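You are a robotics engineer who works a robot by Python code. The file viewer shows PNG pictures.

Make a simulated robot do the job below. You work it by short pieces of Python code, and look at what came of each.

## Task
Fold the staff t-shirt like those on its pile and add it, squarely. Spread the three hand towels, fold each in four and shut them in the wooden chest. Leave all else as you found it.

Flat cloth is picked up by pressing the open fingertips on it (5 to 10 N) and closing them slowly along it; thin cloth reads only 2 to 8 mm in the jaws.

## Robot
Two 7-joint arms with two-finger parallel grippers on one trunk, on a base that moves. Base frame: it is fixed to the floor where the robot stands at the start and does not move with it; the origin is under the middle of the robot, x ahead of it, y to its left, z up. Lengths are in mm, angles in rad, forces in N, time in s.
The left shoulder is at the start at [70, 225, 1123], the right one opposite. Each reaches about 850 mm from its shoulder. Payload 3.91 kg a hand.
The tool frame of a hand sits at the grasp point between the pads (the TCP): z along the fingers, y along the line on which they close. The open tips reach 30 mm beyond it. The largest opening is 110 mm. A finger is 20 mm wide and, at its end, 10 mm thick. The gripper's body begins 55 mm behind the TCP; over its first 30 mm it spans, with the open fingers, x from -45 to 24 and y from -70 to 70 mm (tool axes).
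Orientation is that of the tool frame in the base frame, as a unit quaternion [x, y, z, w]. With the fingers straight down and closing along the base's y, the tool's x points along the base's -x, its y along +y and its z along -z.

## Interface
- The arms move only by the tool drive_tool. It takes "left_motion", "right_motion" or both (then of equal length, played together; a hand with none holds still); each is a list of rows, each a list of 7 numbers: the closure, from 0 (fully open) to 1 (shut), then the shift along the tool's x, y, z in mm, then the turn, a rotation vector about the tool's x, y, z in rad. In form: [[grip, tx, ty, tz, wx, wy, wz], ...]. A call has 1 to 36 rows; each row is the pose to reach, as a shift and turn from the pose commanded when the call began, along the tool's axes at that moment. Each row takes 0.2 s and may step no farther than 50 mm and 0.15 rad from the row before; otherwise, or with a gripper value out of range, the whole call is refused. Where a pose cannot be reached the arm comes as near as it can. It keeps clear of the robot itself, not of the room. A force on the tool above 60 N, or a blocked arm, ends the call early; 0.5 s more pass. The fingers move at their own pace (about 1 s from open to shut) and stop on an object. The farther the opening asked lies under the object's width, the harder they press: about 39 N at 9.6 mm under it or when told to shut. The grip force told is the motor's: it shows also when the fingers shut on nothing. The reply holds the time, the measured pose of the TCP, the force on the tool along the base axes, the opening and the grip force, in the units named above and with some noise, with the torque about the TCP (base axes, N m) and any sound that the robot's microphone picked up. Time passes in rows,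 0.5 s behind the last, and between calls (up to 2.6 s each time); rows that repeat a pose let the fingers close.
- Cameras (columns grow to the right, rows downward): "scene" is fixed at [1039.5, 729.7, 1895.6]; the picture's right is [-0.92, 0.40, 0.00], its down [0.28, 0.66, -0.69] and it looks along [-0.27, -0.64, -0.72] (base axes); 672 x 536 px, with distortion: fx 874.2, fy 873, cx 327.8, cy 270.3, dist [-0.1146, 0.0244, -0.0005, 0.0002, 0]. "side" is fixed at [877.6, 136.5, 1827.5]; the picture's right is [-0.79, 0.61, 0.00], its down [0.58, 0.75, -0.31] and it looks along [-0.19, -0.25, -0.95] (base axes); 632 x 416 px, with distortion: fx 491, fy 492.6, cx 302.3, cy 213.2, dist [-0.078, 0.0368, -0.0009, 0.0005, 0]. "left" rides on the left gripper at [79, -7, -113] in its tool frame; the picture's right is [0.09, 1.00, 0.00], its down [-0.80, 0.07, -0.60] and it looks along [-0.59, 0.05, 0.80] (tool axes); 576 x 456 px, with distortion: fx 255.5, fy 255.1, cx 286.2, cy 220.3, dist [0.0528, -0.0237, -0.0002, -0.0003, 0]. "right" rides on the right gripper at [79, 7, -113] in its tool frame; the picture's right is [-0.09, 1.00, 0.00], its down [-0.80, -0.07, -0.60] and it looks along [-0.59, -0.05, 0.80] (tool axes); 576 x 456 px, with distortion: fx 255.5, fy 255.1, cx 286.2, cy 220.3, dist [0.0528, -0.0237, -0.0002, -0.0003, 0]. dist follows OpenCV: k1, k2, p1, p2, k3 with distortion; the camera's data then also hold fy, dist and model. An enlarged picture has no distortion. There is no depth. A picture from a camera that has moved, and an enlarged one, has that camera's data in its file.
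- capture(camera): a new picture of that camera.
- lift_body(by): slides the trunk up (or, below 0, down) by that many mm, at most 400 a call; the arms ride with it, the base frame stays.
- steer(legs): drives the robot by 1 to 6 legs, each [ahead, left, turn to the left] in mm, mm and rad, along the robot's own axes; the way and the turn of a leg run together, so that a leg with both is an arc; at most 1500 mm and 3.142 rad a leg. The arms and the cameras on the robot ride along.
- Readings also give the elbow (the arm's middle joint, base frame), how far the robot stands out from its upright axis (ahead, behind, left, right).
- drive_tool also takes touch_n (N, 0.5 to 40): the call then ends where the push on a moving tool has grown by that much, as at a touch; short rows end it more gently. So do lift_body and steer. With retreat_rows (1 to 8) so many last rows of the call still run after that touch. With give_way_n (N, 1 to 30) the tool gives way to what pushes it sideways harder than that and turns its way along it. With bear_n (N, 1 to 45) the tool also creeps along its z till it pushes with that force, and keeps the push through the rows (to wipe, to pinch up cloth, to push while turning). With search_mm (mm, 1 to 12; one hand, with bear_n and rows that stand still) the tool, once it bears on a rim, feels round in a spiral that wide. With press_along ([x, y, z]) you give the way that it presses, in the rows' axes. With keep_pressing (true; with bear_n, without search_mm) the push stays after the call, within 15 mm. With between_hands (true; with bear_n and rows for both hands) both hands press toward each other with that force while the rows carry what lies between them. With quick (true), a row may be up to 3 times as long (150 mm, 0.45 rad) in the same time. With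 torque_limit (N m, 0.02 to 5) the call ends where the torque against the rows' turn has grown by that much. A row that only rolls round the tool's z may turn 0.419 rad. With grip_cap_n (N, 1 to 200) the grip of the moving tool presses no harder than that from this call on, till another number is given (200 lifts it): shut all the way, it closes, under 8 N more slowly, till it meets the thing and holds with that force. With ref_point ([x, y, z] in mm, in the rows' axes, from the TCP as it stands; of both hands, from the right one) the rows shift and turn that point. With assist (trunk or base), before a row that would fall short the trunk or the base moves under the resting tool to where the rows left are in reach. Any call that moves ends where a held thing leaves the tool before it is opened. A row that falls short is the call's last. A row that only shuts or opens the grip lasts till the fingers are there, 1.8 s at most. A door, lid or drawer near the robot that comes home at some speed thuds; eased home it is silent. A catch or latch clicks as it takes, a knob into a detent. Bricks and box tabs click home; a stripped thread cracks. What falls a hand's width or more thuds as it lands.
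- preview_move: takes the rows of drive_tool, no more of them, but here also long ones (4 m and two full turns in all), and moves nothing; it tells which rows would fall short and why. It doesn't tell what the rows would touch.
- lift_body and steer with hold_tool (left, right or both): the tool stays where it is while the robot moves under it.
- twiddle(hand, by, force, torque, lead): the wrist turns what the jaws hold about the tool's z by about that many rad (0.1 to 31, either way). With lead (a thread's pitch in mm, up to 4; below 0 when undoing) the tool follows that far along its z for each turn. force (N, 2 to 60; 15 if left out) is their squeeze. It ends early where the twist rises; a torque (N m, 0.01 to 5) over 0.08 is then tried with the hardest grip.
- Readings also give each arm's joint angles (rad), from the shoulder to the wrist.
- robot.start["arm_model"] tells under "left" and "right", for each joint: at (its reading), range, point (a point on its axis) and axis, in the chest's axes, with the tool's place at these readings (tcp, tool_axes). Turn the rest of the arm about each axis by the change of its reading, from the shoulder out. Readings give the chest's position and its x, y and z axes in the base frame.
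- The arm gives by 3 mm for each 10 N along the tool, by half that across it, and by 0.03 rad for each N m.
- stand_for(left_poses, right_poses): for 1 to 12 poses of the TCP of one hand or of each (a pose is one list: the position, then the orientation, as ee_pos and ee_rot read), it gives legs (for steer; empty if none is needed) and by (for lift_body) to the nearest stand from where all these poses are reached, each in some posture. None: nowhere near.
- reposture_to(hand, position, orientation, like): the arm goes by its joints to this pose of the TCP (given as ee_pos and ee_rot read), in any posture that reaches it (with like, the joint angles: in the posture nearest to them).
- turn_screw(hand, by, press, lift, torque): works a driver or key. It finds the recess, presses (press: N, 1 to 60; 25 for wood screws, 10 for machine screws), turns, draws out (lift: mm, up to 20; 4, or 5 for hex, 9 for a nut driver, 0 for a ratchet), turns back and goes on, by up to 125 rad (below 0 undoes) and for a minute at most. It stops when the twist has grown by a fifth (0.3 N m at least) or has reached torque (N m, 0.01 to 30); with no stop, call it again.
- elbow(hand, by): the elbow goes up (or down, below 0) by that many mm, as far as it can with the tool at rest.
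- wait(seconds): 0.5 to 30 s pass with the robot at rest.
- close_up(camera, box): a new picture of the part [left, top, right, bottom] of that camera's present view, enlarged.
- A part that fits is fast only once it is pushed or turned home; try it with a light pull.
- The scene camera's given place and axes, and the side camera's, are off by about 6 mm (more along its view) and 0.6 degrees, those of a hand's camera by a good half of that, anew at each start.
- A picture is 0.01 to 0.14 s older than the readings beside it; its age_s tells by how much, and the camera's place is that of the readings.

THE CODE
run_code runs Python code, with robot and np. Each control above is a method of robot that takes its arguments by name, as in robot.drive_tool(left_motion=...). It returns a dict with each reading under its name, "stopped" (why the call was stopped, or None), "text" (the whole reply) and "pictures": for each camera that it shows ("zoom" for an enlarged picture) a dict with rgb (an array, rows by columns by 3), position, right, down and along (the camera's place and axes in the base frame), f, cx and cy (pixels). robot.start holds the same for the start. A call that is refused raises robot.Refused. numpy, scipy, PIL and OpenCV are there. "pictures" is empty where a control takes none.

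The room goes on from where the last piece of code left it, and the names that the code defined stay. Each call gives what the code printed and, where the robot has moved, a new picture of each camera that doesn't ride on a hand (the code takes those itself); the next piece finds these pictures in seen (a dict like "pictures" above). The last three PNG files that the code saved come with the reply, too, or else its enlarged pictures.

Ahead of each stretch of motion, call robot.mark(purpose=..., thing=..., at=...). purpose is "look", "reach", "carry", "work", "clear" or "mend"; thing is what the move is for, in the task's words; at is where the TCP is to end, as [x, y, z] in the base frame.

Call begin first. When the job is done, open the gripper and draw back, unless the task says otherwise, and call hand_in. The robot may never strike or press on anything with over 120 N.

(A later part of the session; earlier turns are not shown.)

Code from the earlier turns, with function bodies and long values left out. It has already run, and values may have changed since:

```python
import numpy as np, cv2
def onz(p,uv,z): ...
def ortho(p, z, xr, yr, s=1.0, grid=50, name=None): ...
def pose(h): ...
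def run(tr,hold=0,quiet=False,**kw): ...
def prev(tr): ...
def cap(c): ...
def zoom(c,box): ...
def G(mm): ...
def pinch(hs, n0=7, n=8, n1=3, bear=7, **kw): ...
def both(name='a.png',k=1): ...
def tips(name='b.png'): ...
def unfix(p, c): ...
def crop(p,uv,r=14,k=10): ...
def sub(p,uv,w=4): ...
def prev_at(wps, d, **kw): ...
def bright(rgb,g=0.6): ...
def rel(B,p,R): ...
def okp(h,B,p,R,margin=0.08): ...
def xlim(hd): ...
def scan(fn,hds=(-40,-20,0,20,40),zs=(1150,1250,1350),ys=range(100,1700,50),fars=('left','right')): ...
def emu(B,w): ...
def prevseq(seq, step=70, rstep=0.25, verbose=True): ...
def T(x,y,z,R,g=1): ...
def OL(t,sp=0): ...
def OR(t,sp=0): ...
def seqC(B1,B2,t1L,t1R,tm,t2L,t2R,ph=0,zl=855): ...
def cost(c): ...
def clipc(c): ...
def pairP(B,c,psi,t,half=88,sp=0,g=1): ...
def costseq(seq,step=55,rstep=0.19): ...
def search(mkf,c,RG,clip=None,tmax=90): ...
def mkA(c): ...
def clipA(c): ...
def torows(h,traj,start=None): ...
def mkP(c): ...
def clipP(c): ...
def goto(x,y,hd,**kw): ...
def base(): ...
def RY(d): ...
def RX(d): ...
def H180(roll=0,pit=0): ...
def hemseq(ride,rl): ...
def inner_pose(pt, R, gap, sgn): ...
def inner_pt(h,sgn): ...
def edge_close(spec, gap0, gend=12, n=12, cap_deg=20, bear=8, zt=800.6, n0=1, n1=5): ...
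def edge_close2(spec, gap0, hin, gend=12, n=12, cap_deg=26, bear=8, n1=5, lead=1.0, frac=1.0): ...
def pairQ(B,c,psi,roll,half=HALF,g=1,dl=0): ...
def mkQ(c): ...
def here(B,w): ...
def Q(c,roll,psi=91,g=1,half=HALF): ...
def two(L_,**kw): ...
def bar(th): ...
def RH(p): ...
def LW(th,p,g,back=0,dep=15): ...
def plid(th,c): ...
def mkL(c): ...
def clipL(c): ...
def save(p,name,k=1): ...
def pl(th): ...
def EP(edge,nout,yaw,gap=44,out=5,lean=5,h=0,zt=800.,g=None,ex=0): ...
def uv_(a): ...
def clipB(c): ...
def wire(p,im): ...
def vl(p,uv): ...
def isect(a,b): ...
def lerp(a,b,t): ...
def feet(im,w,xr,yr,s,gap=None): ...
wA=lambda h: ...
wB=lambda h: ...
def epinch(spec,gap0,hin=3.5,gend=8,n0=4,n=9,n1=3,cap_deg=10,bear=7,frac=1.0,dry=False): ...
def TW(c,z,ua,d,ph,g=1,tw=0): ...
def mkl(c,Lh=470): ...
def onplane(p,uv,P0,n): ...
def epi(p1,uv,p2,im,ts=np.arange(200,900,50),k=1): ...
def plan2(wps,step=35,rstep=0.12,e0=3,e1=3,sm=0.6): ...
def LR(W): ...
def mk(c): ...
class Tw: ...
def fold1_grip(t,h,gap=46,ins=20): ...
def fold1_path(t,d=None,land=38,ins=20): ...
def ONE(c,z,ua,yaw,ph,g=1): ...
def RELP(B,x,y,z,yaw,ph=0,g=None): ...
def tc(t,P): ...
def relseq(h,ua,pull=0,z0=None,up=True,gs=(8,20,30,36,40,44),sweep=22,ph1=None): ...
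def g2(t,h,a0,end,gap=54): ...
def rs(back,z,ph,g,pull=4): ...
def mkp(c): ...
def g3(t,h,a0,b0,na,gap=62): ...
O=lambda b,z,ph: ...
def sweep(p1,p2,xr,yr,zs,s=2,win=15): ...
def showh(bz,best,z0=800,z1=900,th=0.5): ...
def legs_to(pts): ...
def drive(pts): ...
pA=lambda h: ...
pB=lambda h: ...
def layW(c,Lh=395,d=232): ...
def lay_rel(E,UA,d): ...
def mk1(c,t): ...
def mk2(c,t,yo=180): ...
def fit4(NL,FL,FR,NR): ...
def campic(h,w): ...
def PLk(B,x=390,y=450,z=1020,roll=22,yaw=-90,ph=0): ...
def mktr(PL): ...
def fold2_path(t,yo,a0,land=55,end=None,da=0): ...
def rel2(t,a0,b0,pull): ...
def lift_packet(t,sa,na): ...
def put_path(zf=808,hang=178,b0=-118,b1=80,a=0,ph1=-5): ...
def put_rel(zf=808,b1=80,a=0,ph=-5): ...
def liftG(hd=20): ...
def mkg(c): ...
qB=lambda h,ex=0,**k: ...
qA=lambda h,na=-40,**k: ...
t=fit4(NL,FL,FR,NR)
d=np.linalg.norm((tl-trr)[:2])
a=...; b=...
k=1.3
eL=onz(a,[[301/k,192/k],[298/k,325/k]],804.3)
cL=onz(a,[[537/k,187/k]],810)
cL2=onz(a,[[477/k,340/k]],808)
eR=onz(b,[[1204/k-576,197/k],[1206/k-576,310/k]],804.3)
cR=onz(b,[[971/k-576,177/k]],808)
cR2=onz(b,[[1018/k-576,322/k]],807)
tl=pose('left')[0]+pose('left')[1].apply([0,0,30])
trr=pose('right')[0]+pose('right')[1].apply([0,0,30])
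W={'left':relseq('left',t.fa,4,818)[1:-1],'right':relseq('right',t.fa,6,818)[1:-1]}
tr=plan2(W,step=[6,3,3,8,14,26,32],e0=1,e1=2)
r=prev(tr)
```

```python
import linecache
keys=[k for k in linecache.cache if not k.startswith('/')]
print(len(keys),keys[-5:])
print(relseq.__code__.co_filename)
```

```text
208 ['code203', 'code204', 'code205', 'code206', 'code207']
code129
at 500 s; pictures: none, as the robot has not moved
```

```python
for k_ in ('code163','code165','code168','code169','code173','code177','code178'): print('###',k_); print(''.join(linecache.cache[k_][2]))
tr={'left':relseq('left',t.fa,4,818)[1:-1],'right':relseq('right',t.fa,6,818)[1:-1]}
if 'every row' in prev(tr)['text']:
    r=run(tr,grip_cap_n=200); a,b=both('a.png',1.3)
    za_=zoom('left',[190,50,430,240]); zb_=zoom('right',[146,50,386,240]); save(np.hstack([za_['rgb'],zb_['rgb']]),'b.png',1.3)
```

```text
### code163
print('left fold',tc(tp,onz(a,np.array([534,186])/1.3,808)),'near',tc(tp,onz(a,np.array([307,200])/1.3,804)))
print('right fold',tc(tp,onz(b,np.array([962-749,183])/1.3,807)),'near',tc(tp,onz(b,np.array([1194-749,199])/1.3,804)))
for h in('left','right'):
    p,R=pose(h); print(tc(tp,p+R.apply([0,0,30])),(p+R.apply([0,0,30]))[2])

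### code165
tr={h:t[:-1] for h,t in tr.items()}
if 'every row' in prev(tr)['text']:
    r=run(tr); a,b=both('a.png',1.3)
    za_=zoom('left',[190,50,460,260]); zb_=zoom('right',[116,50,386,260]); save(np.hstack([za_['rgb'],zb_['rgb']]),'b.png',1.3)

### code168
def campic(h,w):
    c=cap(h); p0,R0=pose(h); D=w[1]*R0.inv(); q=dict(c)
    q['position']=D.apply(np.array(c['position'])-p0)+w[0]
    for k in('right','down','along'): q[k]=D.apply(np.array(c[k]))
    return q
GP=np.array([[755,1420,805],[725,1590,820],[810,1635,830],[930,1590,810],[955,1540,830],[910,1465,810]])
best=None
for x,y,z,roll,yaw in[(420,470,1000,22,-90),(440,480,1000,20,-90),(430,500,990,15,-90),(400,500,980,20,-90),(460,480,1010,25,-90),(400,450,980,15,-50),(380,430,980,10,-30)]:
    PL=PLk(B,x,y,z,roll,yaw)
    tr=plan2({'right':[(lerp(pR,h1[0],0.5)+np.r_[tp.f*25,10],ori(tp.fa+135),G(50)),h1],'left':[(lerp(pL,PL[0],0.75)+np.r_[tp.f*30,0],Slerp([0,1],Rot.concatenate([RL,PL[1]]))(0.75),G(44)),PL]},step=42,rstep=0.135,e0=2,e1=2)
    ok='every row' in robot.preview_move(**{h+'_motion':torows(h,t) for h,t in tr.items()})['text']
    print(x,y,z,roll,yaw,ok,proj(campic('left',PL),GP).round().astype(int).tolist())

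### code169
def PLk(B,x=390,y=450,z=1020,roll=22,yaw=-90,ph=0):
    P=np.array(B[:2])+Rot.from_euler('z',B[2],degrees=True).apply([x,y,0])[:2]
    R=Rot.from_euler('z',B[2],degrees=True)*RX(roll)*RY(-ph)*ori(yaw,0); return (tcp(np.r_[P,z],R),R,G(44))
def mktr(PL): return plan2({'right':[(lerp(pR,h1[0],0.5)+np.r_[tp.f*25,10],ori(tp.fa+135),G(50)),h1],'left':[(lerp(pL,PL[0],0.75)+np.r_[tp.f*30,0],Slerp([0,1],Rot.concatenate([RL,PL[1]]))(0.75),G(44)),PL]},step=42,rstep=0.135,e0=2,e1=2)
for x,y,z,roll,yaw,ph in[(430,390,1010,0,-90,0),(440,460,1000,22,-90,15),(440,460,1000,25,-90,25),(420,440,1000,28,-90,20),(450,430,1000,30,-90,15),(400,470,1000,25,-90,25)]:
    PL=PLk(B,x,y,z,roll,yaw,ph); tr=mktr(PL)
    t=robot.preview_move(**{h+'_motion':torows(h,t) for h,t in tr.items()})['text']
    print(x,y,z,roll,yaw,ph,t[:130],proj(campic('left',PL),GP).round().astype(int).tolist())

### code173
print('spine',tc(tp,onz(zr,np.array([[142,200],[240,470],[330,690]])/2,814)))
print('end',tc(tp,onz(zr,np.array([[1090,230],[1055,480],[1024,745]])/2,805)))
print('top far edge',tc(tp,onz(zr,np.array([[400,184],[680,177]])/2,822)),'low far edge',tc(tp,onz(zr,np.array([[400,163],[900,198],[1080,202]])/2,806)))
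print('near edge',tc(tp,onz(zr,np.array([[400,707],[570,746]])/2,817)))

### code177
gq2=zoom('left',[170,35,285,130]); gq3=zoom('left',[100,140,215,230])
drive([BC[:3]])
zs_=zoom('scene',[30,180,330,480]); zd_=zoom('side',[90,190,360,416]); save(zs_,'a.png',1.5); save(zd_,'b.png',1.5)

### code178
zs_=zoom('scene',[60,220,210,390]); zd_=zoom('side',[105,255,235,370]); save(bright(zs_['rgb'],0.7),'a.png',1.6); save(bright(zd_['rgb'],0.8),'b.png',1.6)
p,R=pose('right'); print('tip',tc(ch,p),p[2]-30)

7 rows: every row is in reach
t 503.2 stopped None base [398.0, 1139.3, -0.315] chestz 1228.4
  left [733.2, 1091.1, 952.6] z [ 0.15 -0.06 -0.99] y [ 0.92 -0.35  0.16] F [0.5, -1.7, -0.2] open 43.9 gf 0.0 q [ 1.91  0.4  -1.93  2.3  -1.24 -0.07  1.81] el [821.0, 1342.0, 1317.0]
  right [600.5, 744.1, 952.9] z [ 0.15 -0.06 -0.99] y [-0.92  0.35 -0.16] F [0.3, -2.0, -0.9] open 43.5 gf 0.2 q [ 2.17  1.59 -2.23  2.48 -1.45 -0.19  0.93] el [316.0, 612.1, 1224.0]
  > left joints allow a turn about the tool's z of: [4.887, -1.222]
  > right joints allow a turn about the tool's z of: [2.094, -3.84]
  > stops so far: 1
at 503 s; pictures: scene, side, a.png, b.png
```

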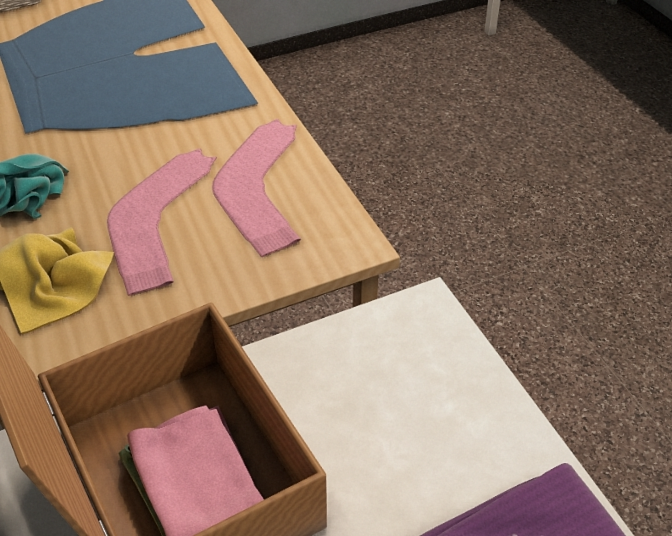

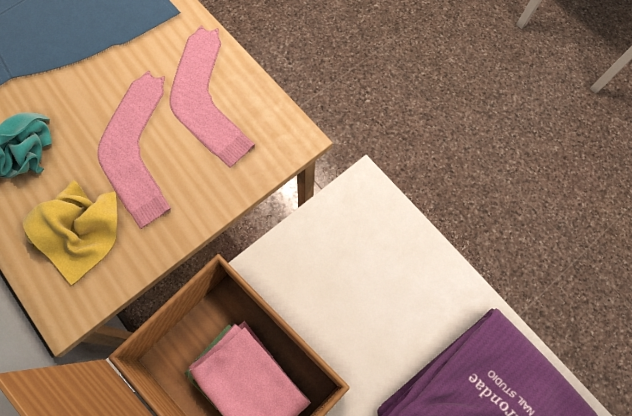

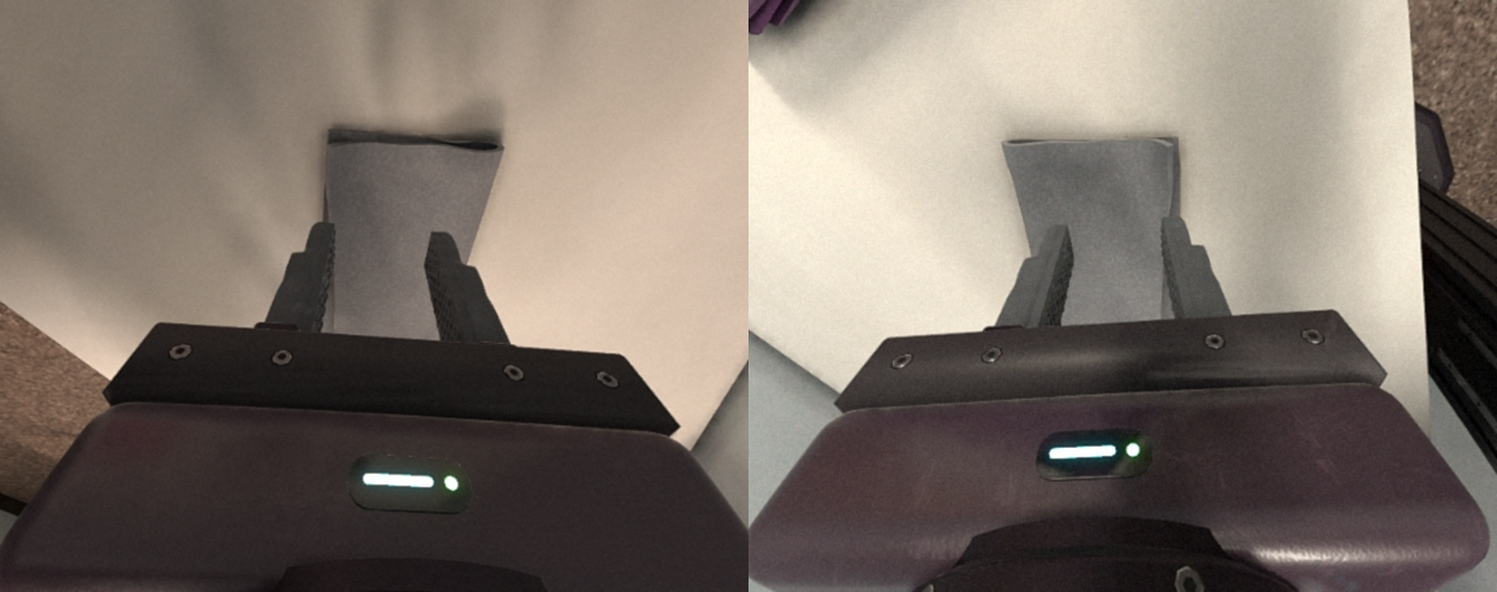

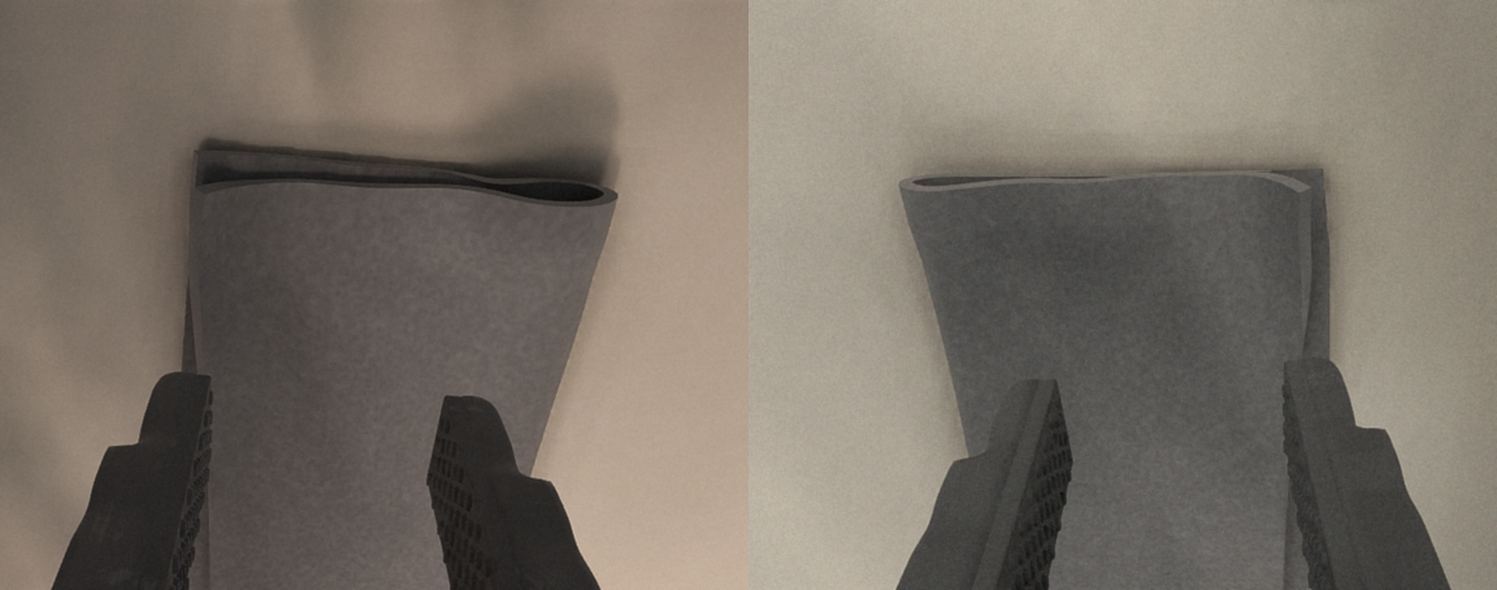

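```python
print('L low',tc(t,onz(za_,np.array([[197,152],[400,170]])/1.3,804.3)),'top',tc(t,onz(za_,np.array([[196,190],[400,187],[617,195]])/1.3,810)))
print('R',tc(t,onz(zb_,np.array([[1323-749,170],[1309-749,190],[901-749,186]])/1.3,807)))
B=base(); a0=-61
PL=RELP(B,430,390,1010,-90,0,G(44))
pR,RR=pose('right'); pL,RL=pose('left')
h1=g2(t,100,a0,208)
tr=mktr(PL)
robot.mark(purpose='reach',thing='grey hand towel, left end',at=[float(v) for v in g2(t,0,a0,208)[0]])
r=prev(tr)
print(min(np.linalg.norm(x[0]-y[0]) for x,y in zip(tr['left'],tr['right'])))
```

```text
L low [[-131.   211.8]
 [ -68.6  210.4]] top [[-131.5  202.6]
 [ -69.4  206.8]
 [   2.8  208.2]]
R [[-139.6 -205.4]
 [-135.5 -199.9]
 [  -4.2 -207.7]]
15 rows: every row is in reach
347.86315559878904
at 503 s; pictures: scene, side
```

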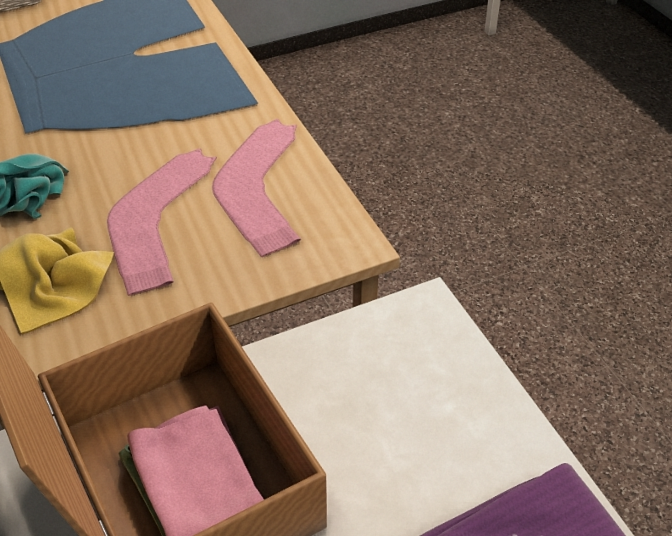

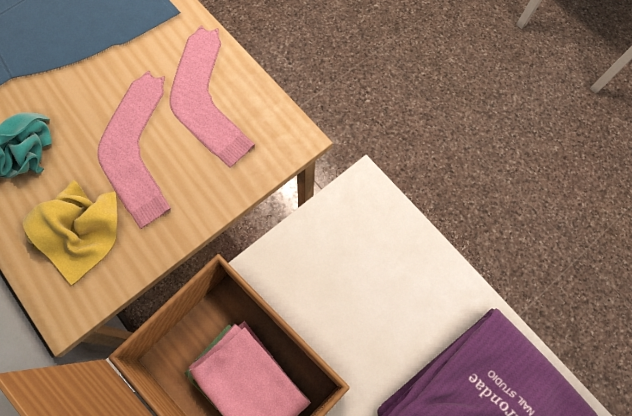

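```python
r=run(tr); a,b=both('a.png',1.3)
xr=(670,900); yr=(960,1170)
zr=zoom('right',[170,40,410,230])
save(np.hstack([feet(ortho(p_,809,xr,yr,3,25),g2(t,0,a0,210),xr,yr,3) for p_ in(za_,zr)]),'b.png')
```

```text
t 507.3 stopped None base [398.0, 1139.3, -0.315] chestz 1228.2
  left [925.8, 1375.0, 1040.3] z [ 0. -0. -1.] y [ 0.95 -0.31  0.  ] F [-0.2, -1.1, 1.7] open 43.9 gf 0.1 q [ 2.53  1.17 -2.48  1.88 -1.47  0.31  0.57] el [700.0, 1561.0, 1324.0]
  right [787.0, 1073.2, 931.9] z [-0.04 -0.1  -0.99] y [-0.36 -0.93  0.11] F [1.1, -1.9, -2.3] open 53.4 gf 0.0 q [ 1.89 -0.1  -2.    1.65 -1.2   0.31  0.19] el [680.0, 860.0, 1315.0]
  > left joints allow a turn about the tool's z of: [3.491, -2.443]
  > right joints allow a turn about the tool's z of: [2.793, -2.443]
  > stops so far: 1
at 507 s; pictures: scene, side, a.png, b.png
```

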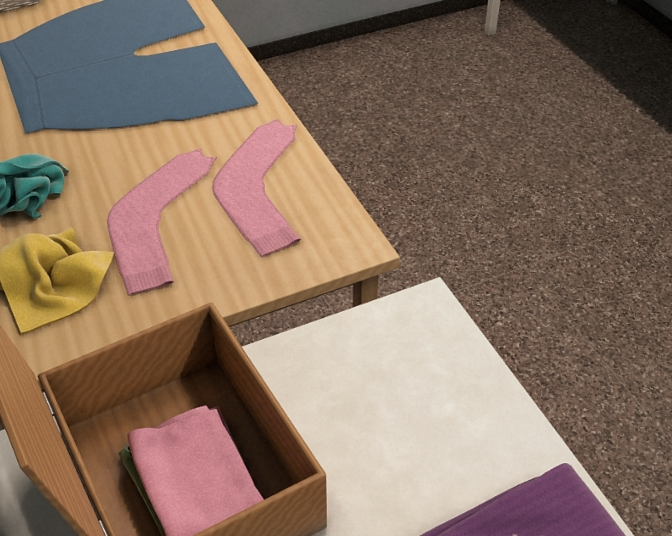

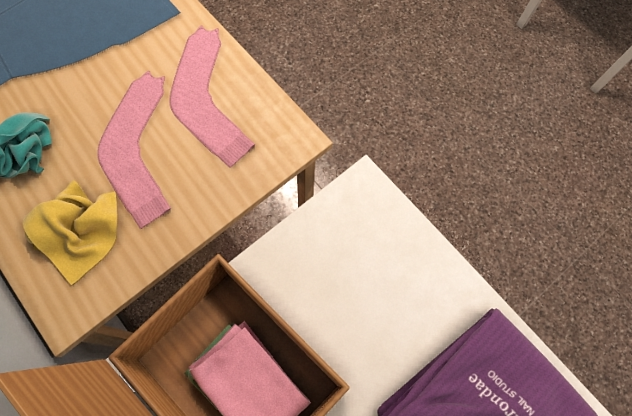

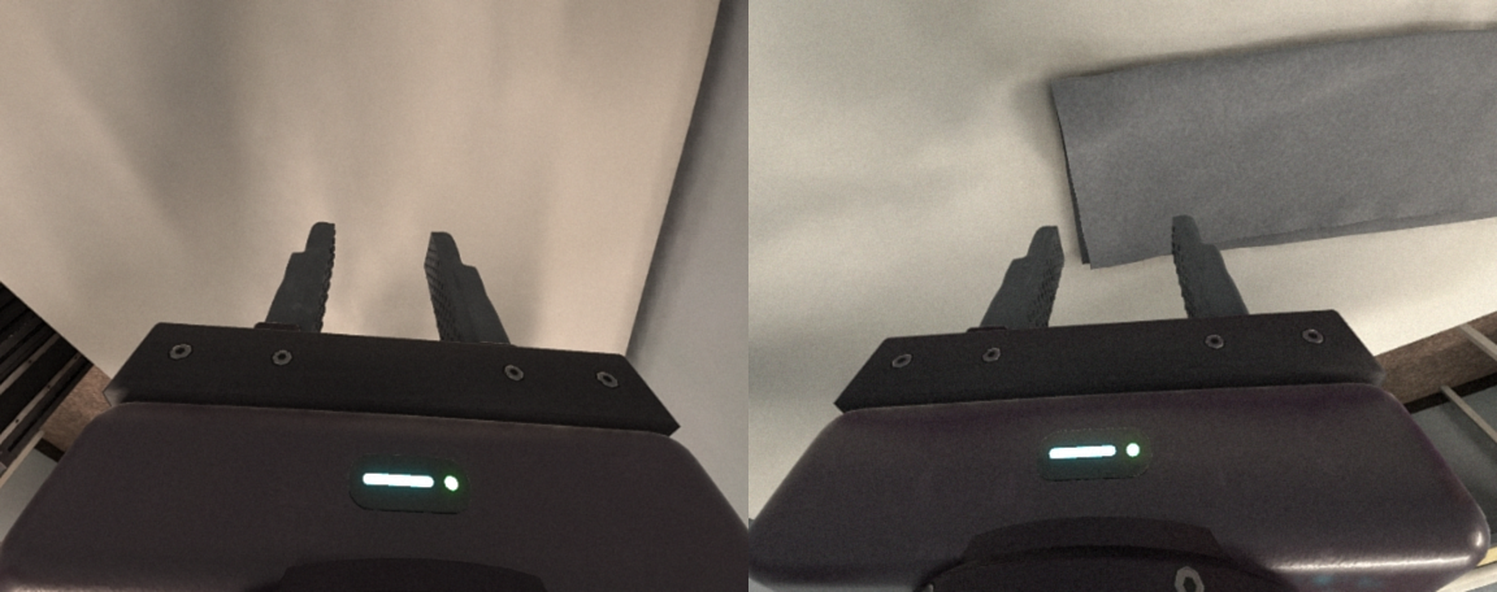

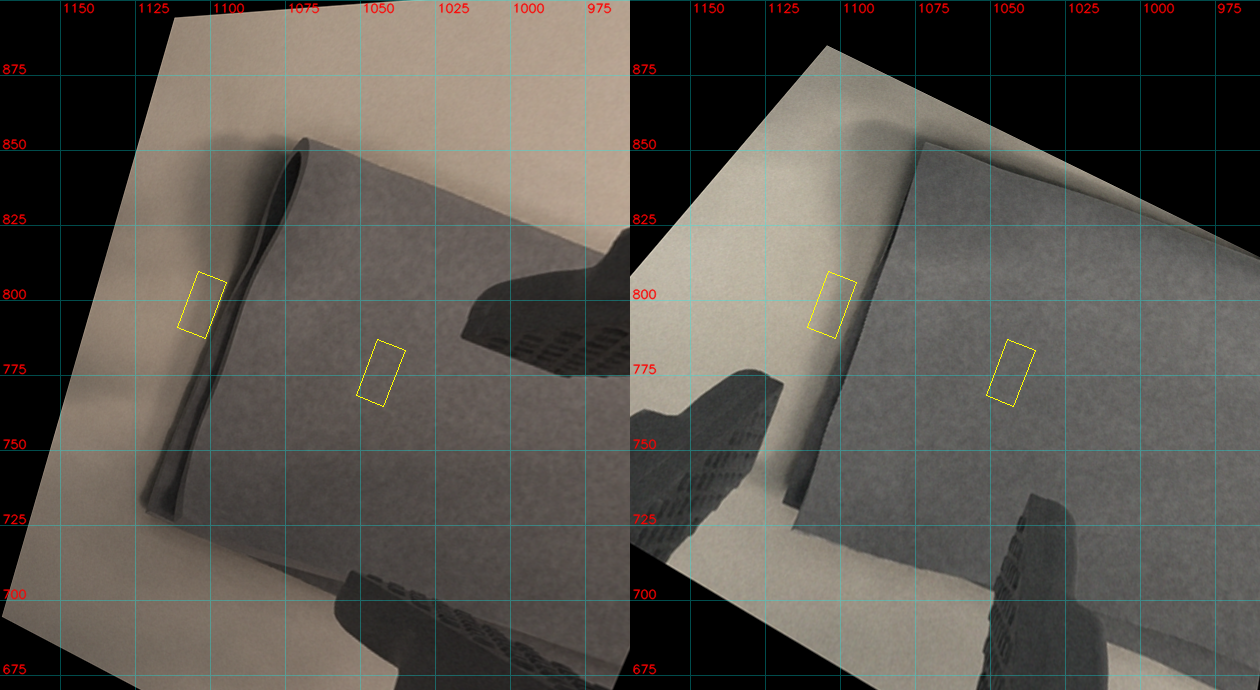

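```python
print(tc(t,np.array([[853,1072],[724,1116],[733,1119]])))
print('near edge',tc(t,onz(b,np.array([[1240-749,248],[1370-749,231],[1495-749,217]])/1.3,804.3)),'crease',tc(t,onz(b,np.array([[1200-749,58],[1400-749,35],[1495-749,29]])/1.3,807)))
a0=-63
tr=plan2({'right':[g2(t,3,a0,210.5)]},step=35,e0=1,e1=3)
if 'every row' in prev(tr)['text']:
    r=run(tr,quiet=True)
    epinch({'right':1},54,hin=6,gend=14,cap_deg=15,dry=True)
    robot.mark(purpose='work',thing='grey hand towel, second fold',at=[float(v) for v in fold2_path(t,180,a0)[-1][0]])
    r=epinch({'right':1},54,hin=6,gend=14,cap_deg=15,n0=3,n=9,n1=3,bear=8)
    save(zoom('right',[150,60,410,266]),'a.png',1.5)
```

```text
[[   1.   210.8]
 [-135.2  206.1]
 [-127.8  212.1]]
near edge [[-136.5   75.3]
 [-137.2  -39. ]
 [-140.2 -152.9]] crease [[  3.9 119.9]
 [  3.   -4. ]
 [  1.7 -68.3]]
5 rows: every row is in reach
every row is in reach
t 512.3 stopped None base [398.0, 1139.3, -0.315] chestz 1228.3
  left [925.6, 1375.6, 1040.2] z [ 0. -0. -1.] y [ 0.95 -0.31  0.  ] F [-0.4, 0.2, 1.0] open 43.9 gf 0.0 q [ 2.52  1.17 -2.48  1.88 -1.47  0.31  0.57] el [701.0, 1561.0, 1325.0]
  right [781.5, 1064.3, 832.9] z [-0.09 -0.24 -0.97] y [-0.34 -0.9   0.26] F [2.7, 1.5, 7.8] open 8.2 gf 31.7 q [ 1.68 -0.29 -2.19  1.41 -1.2   0.24  0.15] el [695.0, 910.0, 1249.0]
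  > right joints allow a turn about the tool's z of: [2.967, -0.698]
  > stops so far: 1
at 512 s; pictures: scene, side, a.png
```

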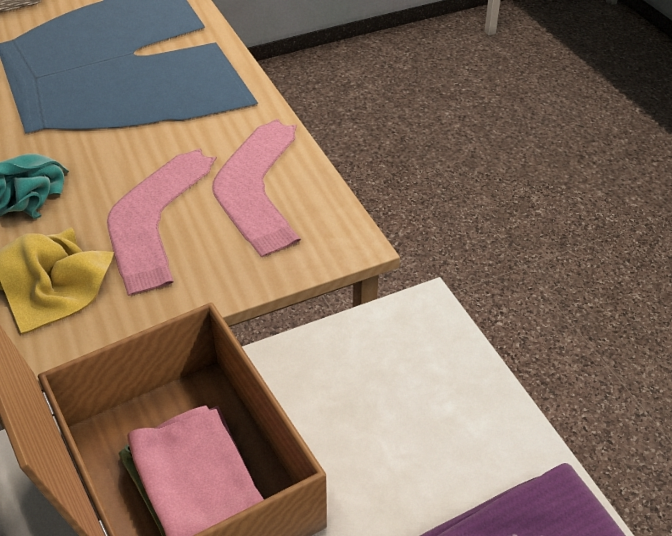

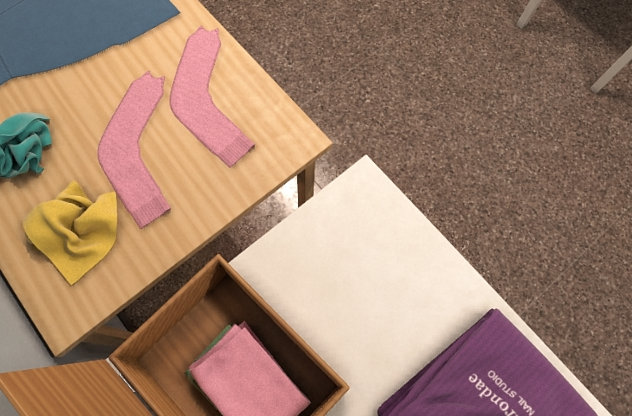

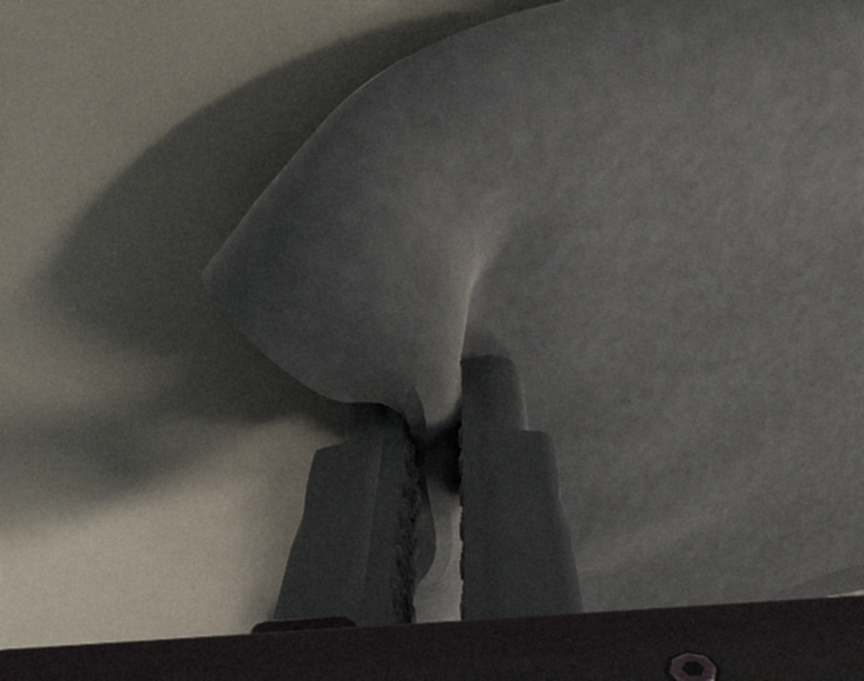

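```python
da=-2
tr=plan2({'right':fold2_path(t,180,a0,51,-206,da=da)},step=28,e0=2,e1=3)
if 'every row' in prev(tr)['text']:
    r=run(tr); zr=zoom('right',[60,30,400,280]); save(zr,'b.png',2)
```

```text
19 rows: every row is in reach
t 517.3 stopped None base [398.0, 1139.3, -0.315] chestz 1227.8
  left [925.6, 1374.3, 1040.5] z [ 0. -0. -1.] y [ 0.95 -0.31  0.  ] F [-1.3, -1.5, 2.1] open 43.9 gf 0.1 q [ 2.52  1.17 -2.48  1.87 -1.47  0.31  0.56] el [700.0, 1561.0, 1324.0]
  right [656.1, 739.9, 855.0] z [ 0.15  0.42 -0.89] y [-0.32 -0.83 -0.45] F [0.7, -0.8, -1.5] open 7.5 gf 29.4 q [ 1.77  1.44 -2.26  1.97 -0.87  0.25 -1.03] el [357.0, 604.0, 1227.0]
  > right joints allow a turn about the tool's z of: [4.014, -1.92]
  > stops so far: 1
at 517 s; pictures: scene, side, b.png
```

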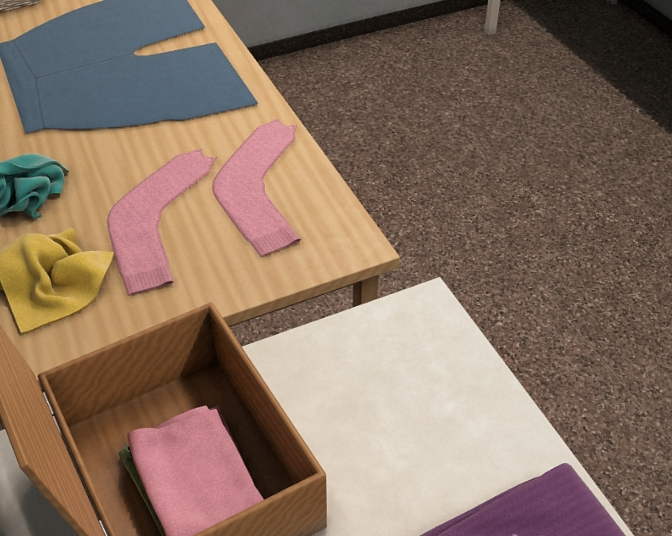

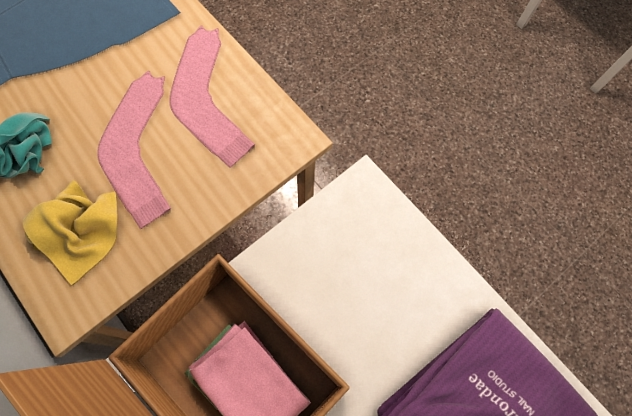

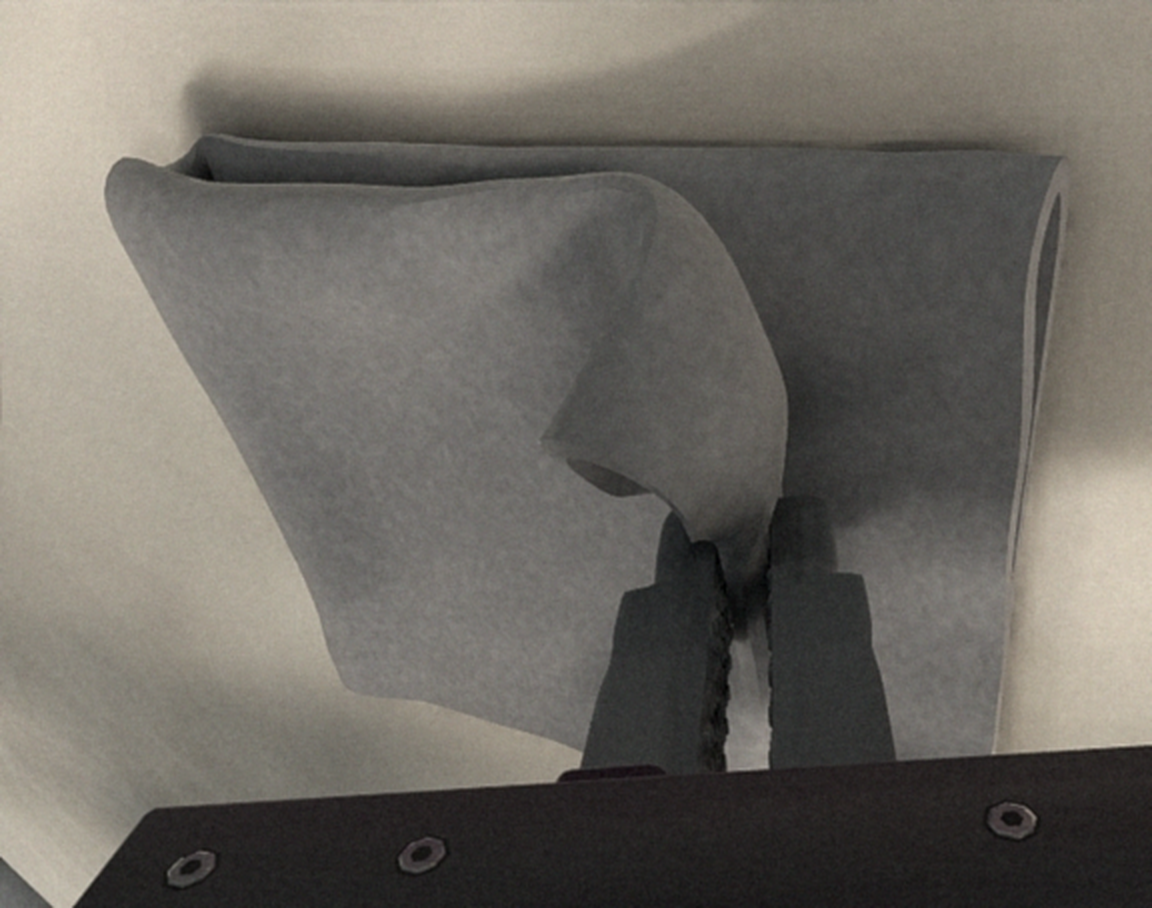

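```python
print('spine',tc(t,onz(zr,np.array([[106,195],[240,450],[345,685]])/2,814)),tc(t,onz(zr,np.array([[106,195]])/2,825)))
print('end',tc(t,onz(zr,np.array([[1068,180],[1035,460],[997,745]])/2,805)))
print('top far edge',tc(t,onz(zr,np.array([[400,185],[620,172]])/2,822)),'low far edge',tc(t,onz(zr,np.array([[400,145],[900,152],[1060,156]])/2,806)))
print('near edge',tc(t,onz(zr,np.array([[425,702],[575,750]])/2,817)))
p,R=pose('right'); print(tc(t,p+R.apply([0,0,30])),(p+R.apply([0,0,30]))[2])
a=cap('left'); save(a,'a.png',1.5)
```

```text
spine [[  -4.9   18.5]
 [ -67.9   12.4]
 [-151.    14.8]] [[-3.2 -1. ]]
end [[  -6.7 -201. ]
 [ -49.6 -200.5]
 [-116.1 -198.7]]
top far edge [[  -2.9  -86.9]
 [  -1.8 -135.4]] low far edge [[   1.6  -72.7]
 [  -2.4 -175.9]
 [  -3.5 -199.7]]
near edge [[-143.9  -27.6]
 [-144.9  -84.8]]
[[ -65.2 -156. ]] 828.2103674177158
at 517 s; pictures: a.png
```

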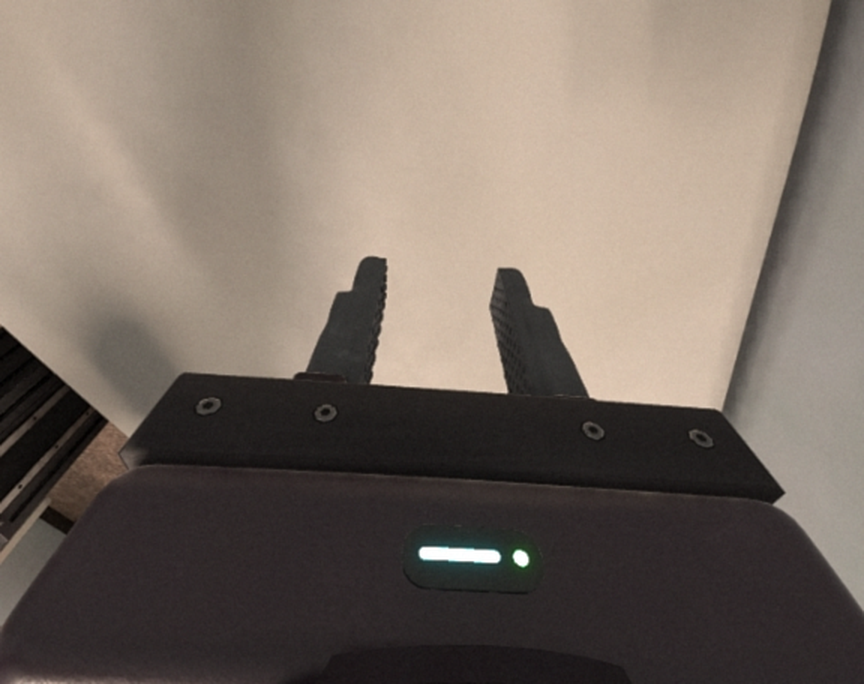

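```python
tr={'right':rel2(t,a0+da+1,-155,9)}
robot.mark(purpose='clear',thing='grey hand towel, second fold',at=[float(v) for v in tr['right'][-1][0]])
if 'every row' in prev(tr)['text']:
    r=run(tr); zr=zoom('right',[100,0,420,260]); save(zr,'b.png',2)
```

```text
11 rows: every row is in reach
t 520.4 stopped None base [398.0, 1139.3, -0.315] chestz 1227.8
  left [925.4, 1374.4, 1040.6] z [ 0. -0. -1.] y [ 0.95 -0.31  0.  ] F [-1.6, -2.0, 1.7] open 43.9 gf 0.1 q [ 2.52  1.17 -2.48  1.87 -1.47  0.31  0.56] el [700.0, 1561.0, 1323.0]
  right [657.5, 741.7, 975.0] z [ 0.03  0.08 -1.  ] y [-0.35 -0.93 -0.08] F [0.9, -2.1, -2.6] open 62.6 gf 0.0 q [ 1.96  1.34 -1.96  2.2  -1.44  0.12 -0.66] el [385.0, 603.0, 1254.0]
  > right joints allow a turn about the tool's z of: [3.665, -2.269]
  > stops so far: 1
at 520 s; pictures: scene, side, b.png
```

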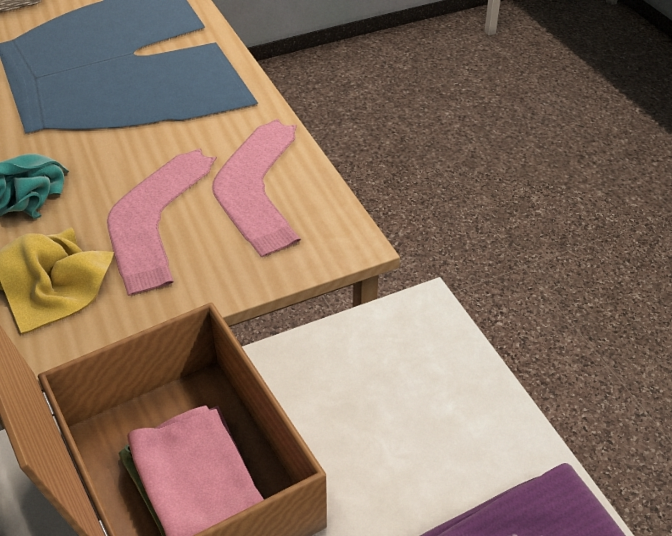

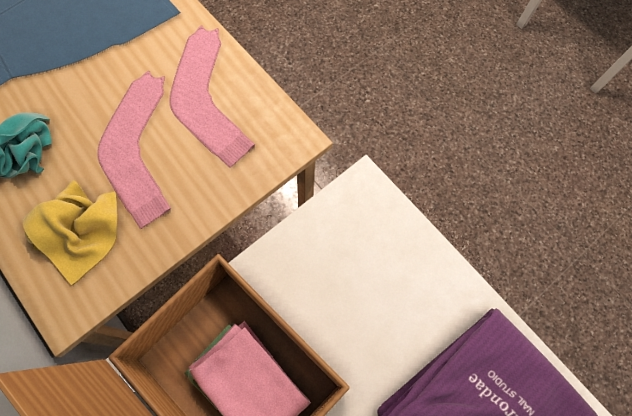

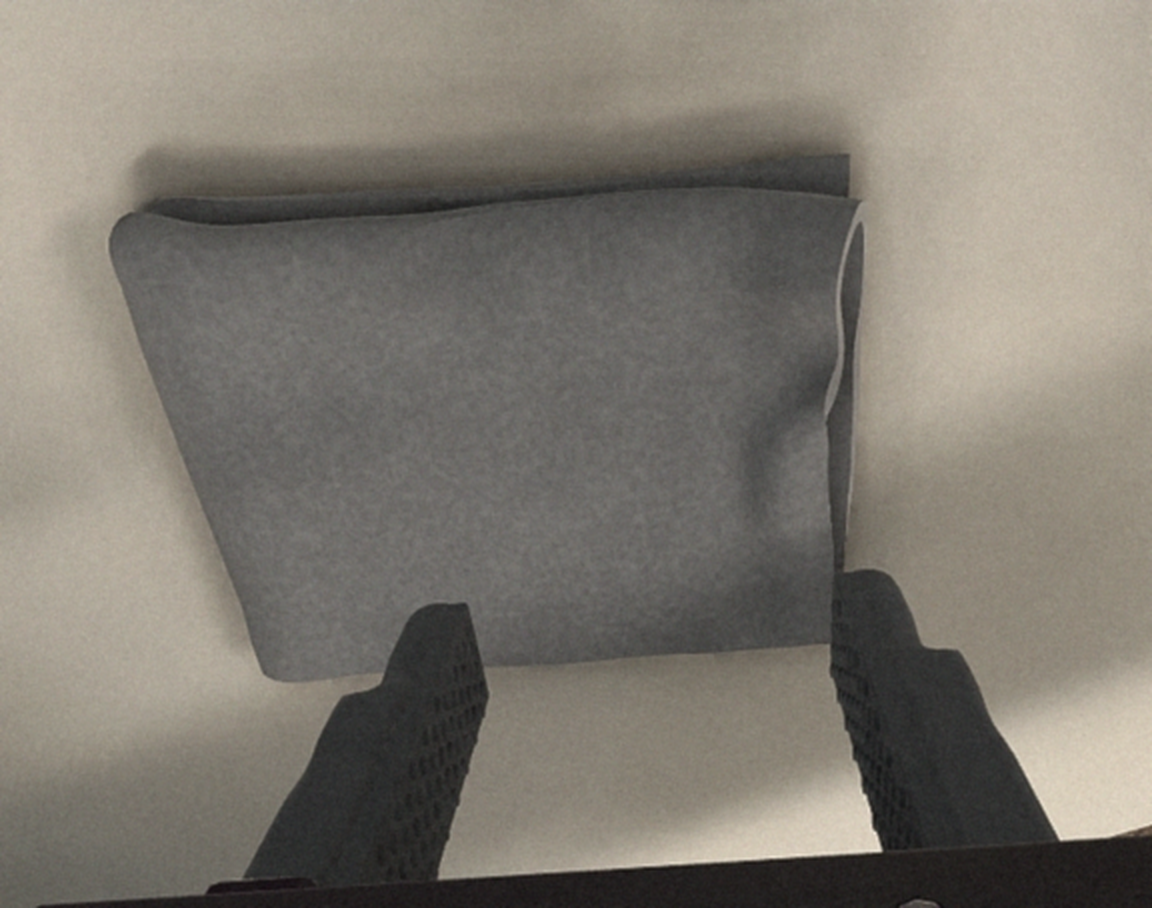

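```python
S=tc(t,onz(zr,np.array([[110,240],[180,450],[264,672]])/2,815)); print('spine',S)
print('top corners',tc(t,onz(zr,np.array([[863,203],[830,642]])/2,816)),'low',tc(t,onz(zr,np.array([[850,156]])/2,807)))
sa=(S[0]+S[2])/2; na=t.ua-np.degrees(np.arctan2(S[2][1]-S[0][1],S[0][0]-S[2][0]))*0.6; print(sa,na,t.ua)
tr=plan2({'right':[g3(t,70,sa[0],sa[1]+1,na),g3(t,3,sa[0],sa[1]+1,na)]},step=[40,25],e0=2,e1=3); r=prev(tr)
xr=(580,860); yr=(680,980)
save(feet(ortho(zr,815,xr,yr,3,25),g3(t,3,sa[0],sa[1]+1,na),xr,yr,3),'o.png')
```

```text
spine [[  -2.3   -6.5]
 [ -59.5   -2.5]
 [-139.9   -0.6]]
top corners [[ -10.  -210.4]
 [-135.4 -204.5]] low [[  -0.4 -207.5]]
[-71.1   -3.55] 67.71131305395451 69.18444456719854
10 rows: every row is in reach
at 520 s; pictures: scene, side, o.png
```

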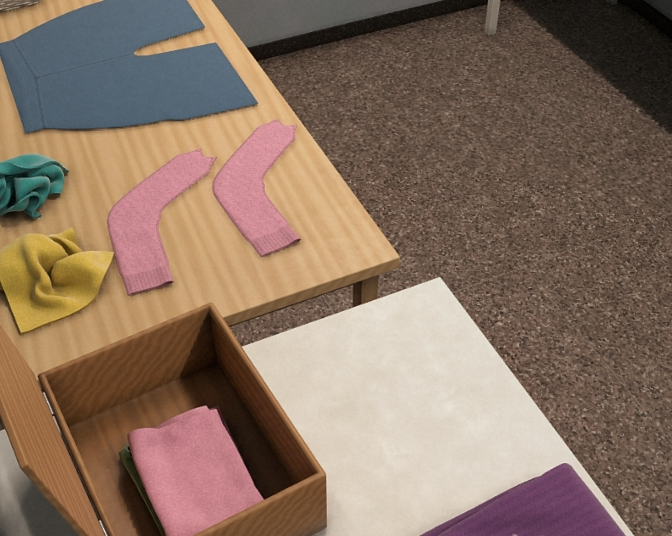

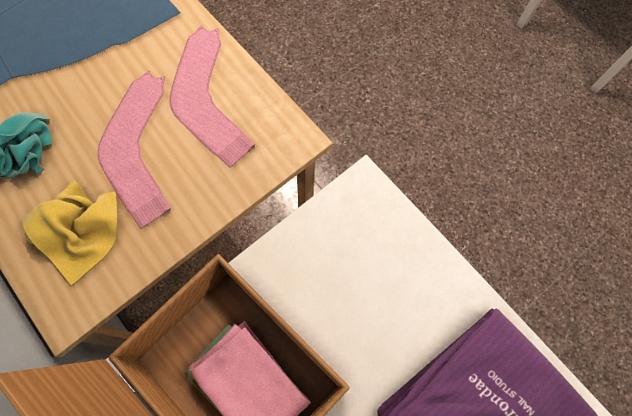

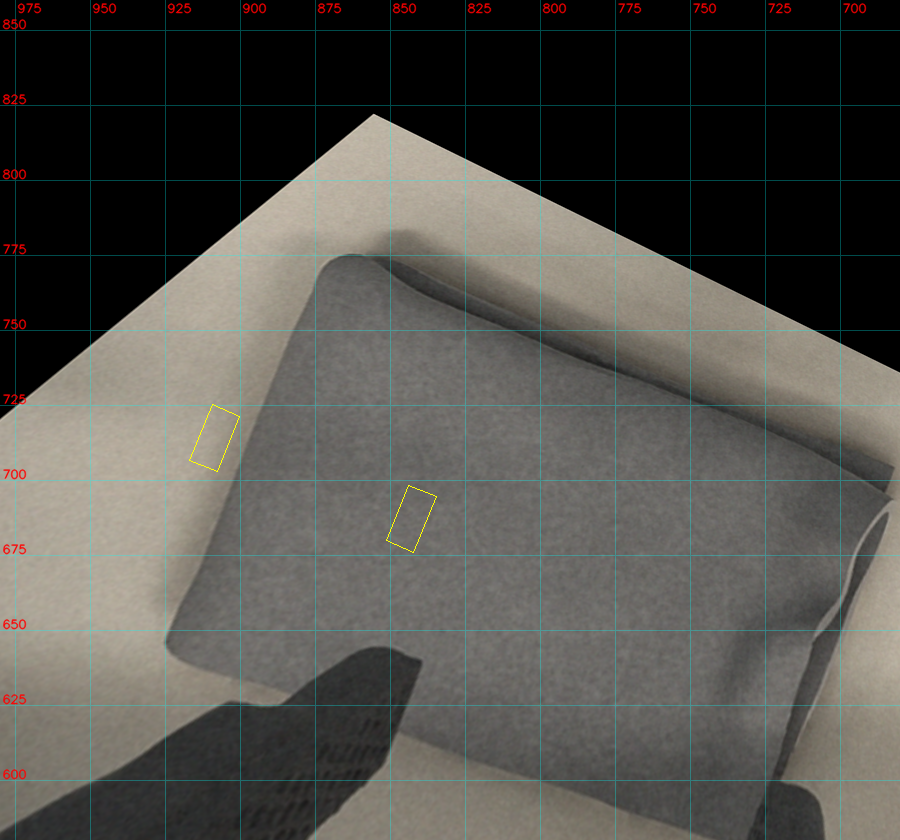

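```python
robot.mark(purpose='reach',thing='grey hand towel, folded',at=[float(v) for v in tr['right'][-1][0]])
r=run(tr); save(zoom('right',[100,0,420,260]),'a.png',1.3)
if not r['stopped']:
    epinch({'right':1},62,hin=12,gend=18,cap_deg=24,dry=True)
    r=epinch({'right':1},62,hin=12,gend=18,cap_deg=24,n0=3,n=10,n1=3,bear=8); save(zoom('right',[100,0,420,260]),'c.png',1.3)
```

```text
t 523.4 stopped None base [398.0, 1139.3, -0.315] chestz 1230.0
  left [925.9, 1375.3, 1040.1] z [ 0. -0. -1.] y [ 0.95 -0.31  0.  ] F [-0.7, -1.6, 0.6] open 43.9 gf 0.0 q [ 2.52  1.17 -2.48  1.88 -1.46  0.3   0.56] el [700.0, 1562.0, 1325.0]
  right [703.7, 882.0, 839.4] z [-0.08 -0.17 -0.98] y [-0.37 -0.91  0.19] F [1.3, -1.5, 0.4] open 62.6 gf 0.1 q [ 1.7   0.44 -2.19  1.97 -1.19 -0.1  -0.02] el [623.0, 708.0, 1255.0]
  > right joints allow a turn about the tool's z of: [2.967, -3.142]
  > stops so far: 1
every row is in reach
t 527.4 stopped None base [398.0, 1139.3, -0.315] chestz 1230.1
  left [925.8, 1375.7, 1040.1] z [ 0. -0. -1.] y [ 0.95 -0.31  0.  ] F [0.4, 0.7, -0.2] open 43.9 gf 0.1 q [ 2.52  1.17 -2.48  1.88 -1.46  0.3   0.57] el [701.0, 1561.0, 1325.0]
  right [698.6, 868.8, 835.0] z [-0.15 -0.38 -0.91] y [-0.35 -0.84  0.41] F [3.1, -1.2, 8.3] open 12.6 gf 36.7 q [ 1.66  0.26 -2.22  1.86 -1.36 -0.06  0.08] el [654.0, 751.0, 1246.0]
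  > right joints allow a turn about the tool's z of: [2.967, -3.142]
  > stops so far: 1
at 527 s; pictures: scene, side, a.png, c.png
```

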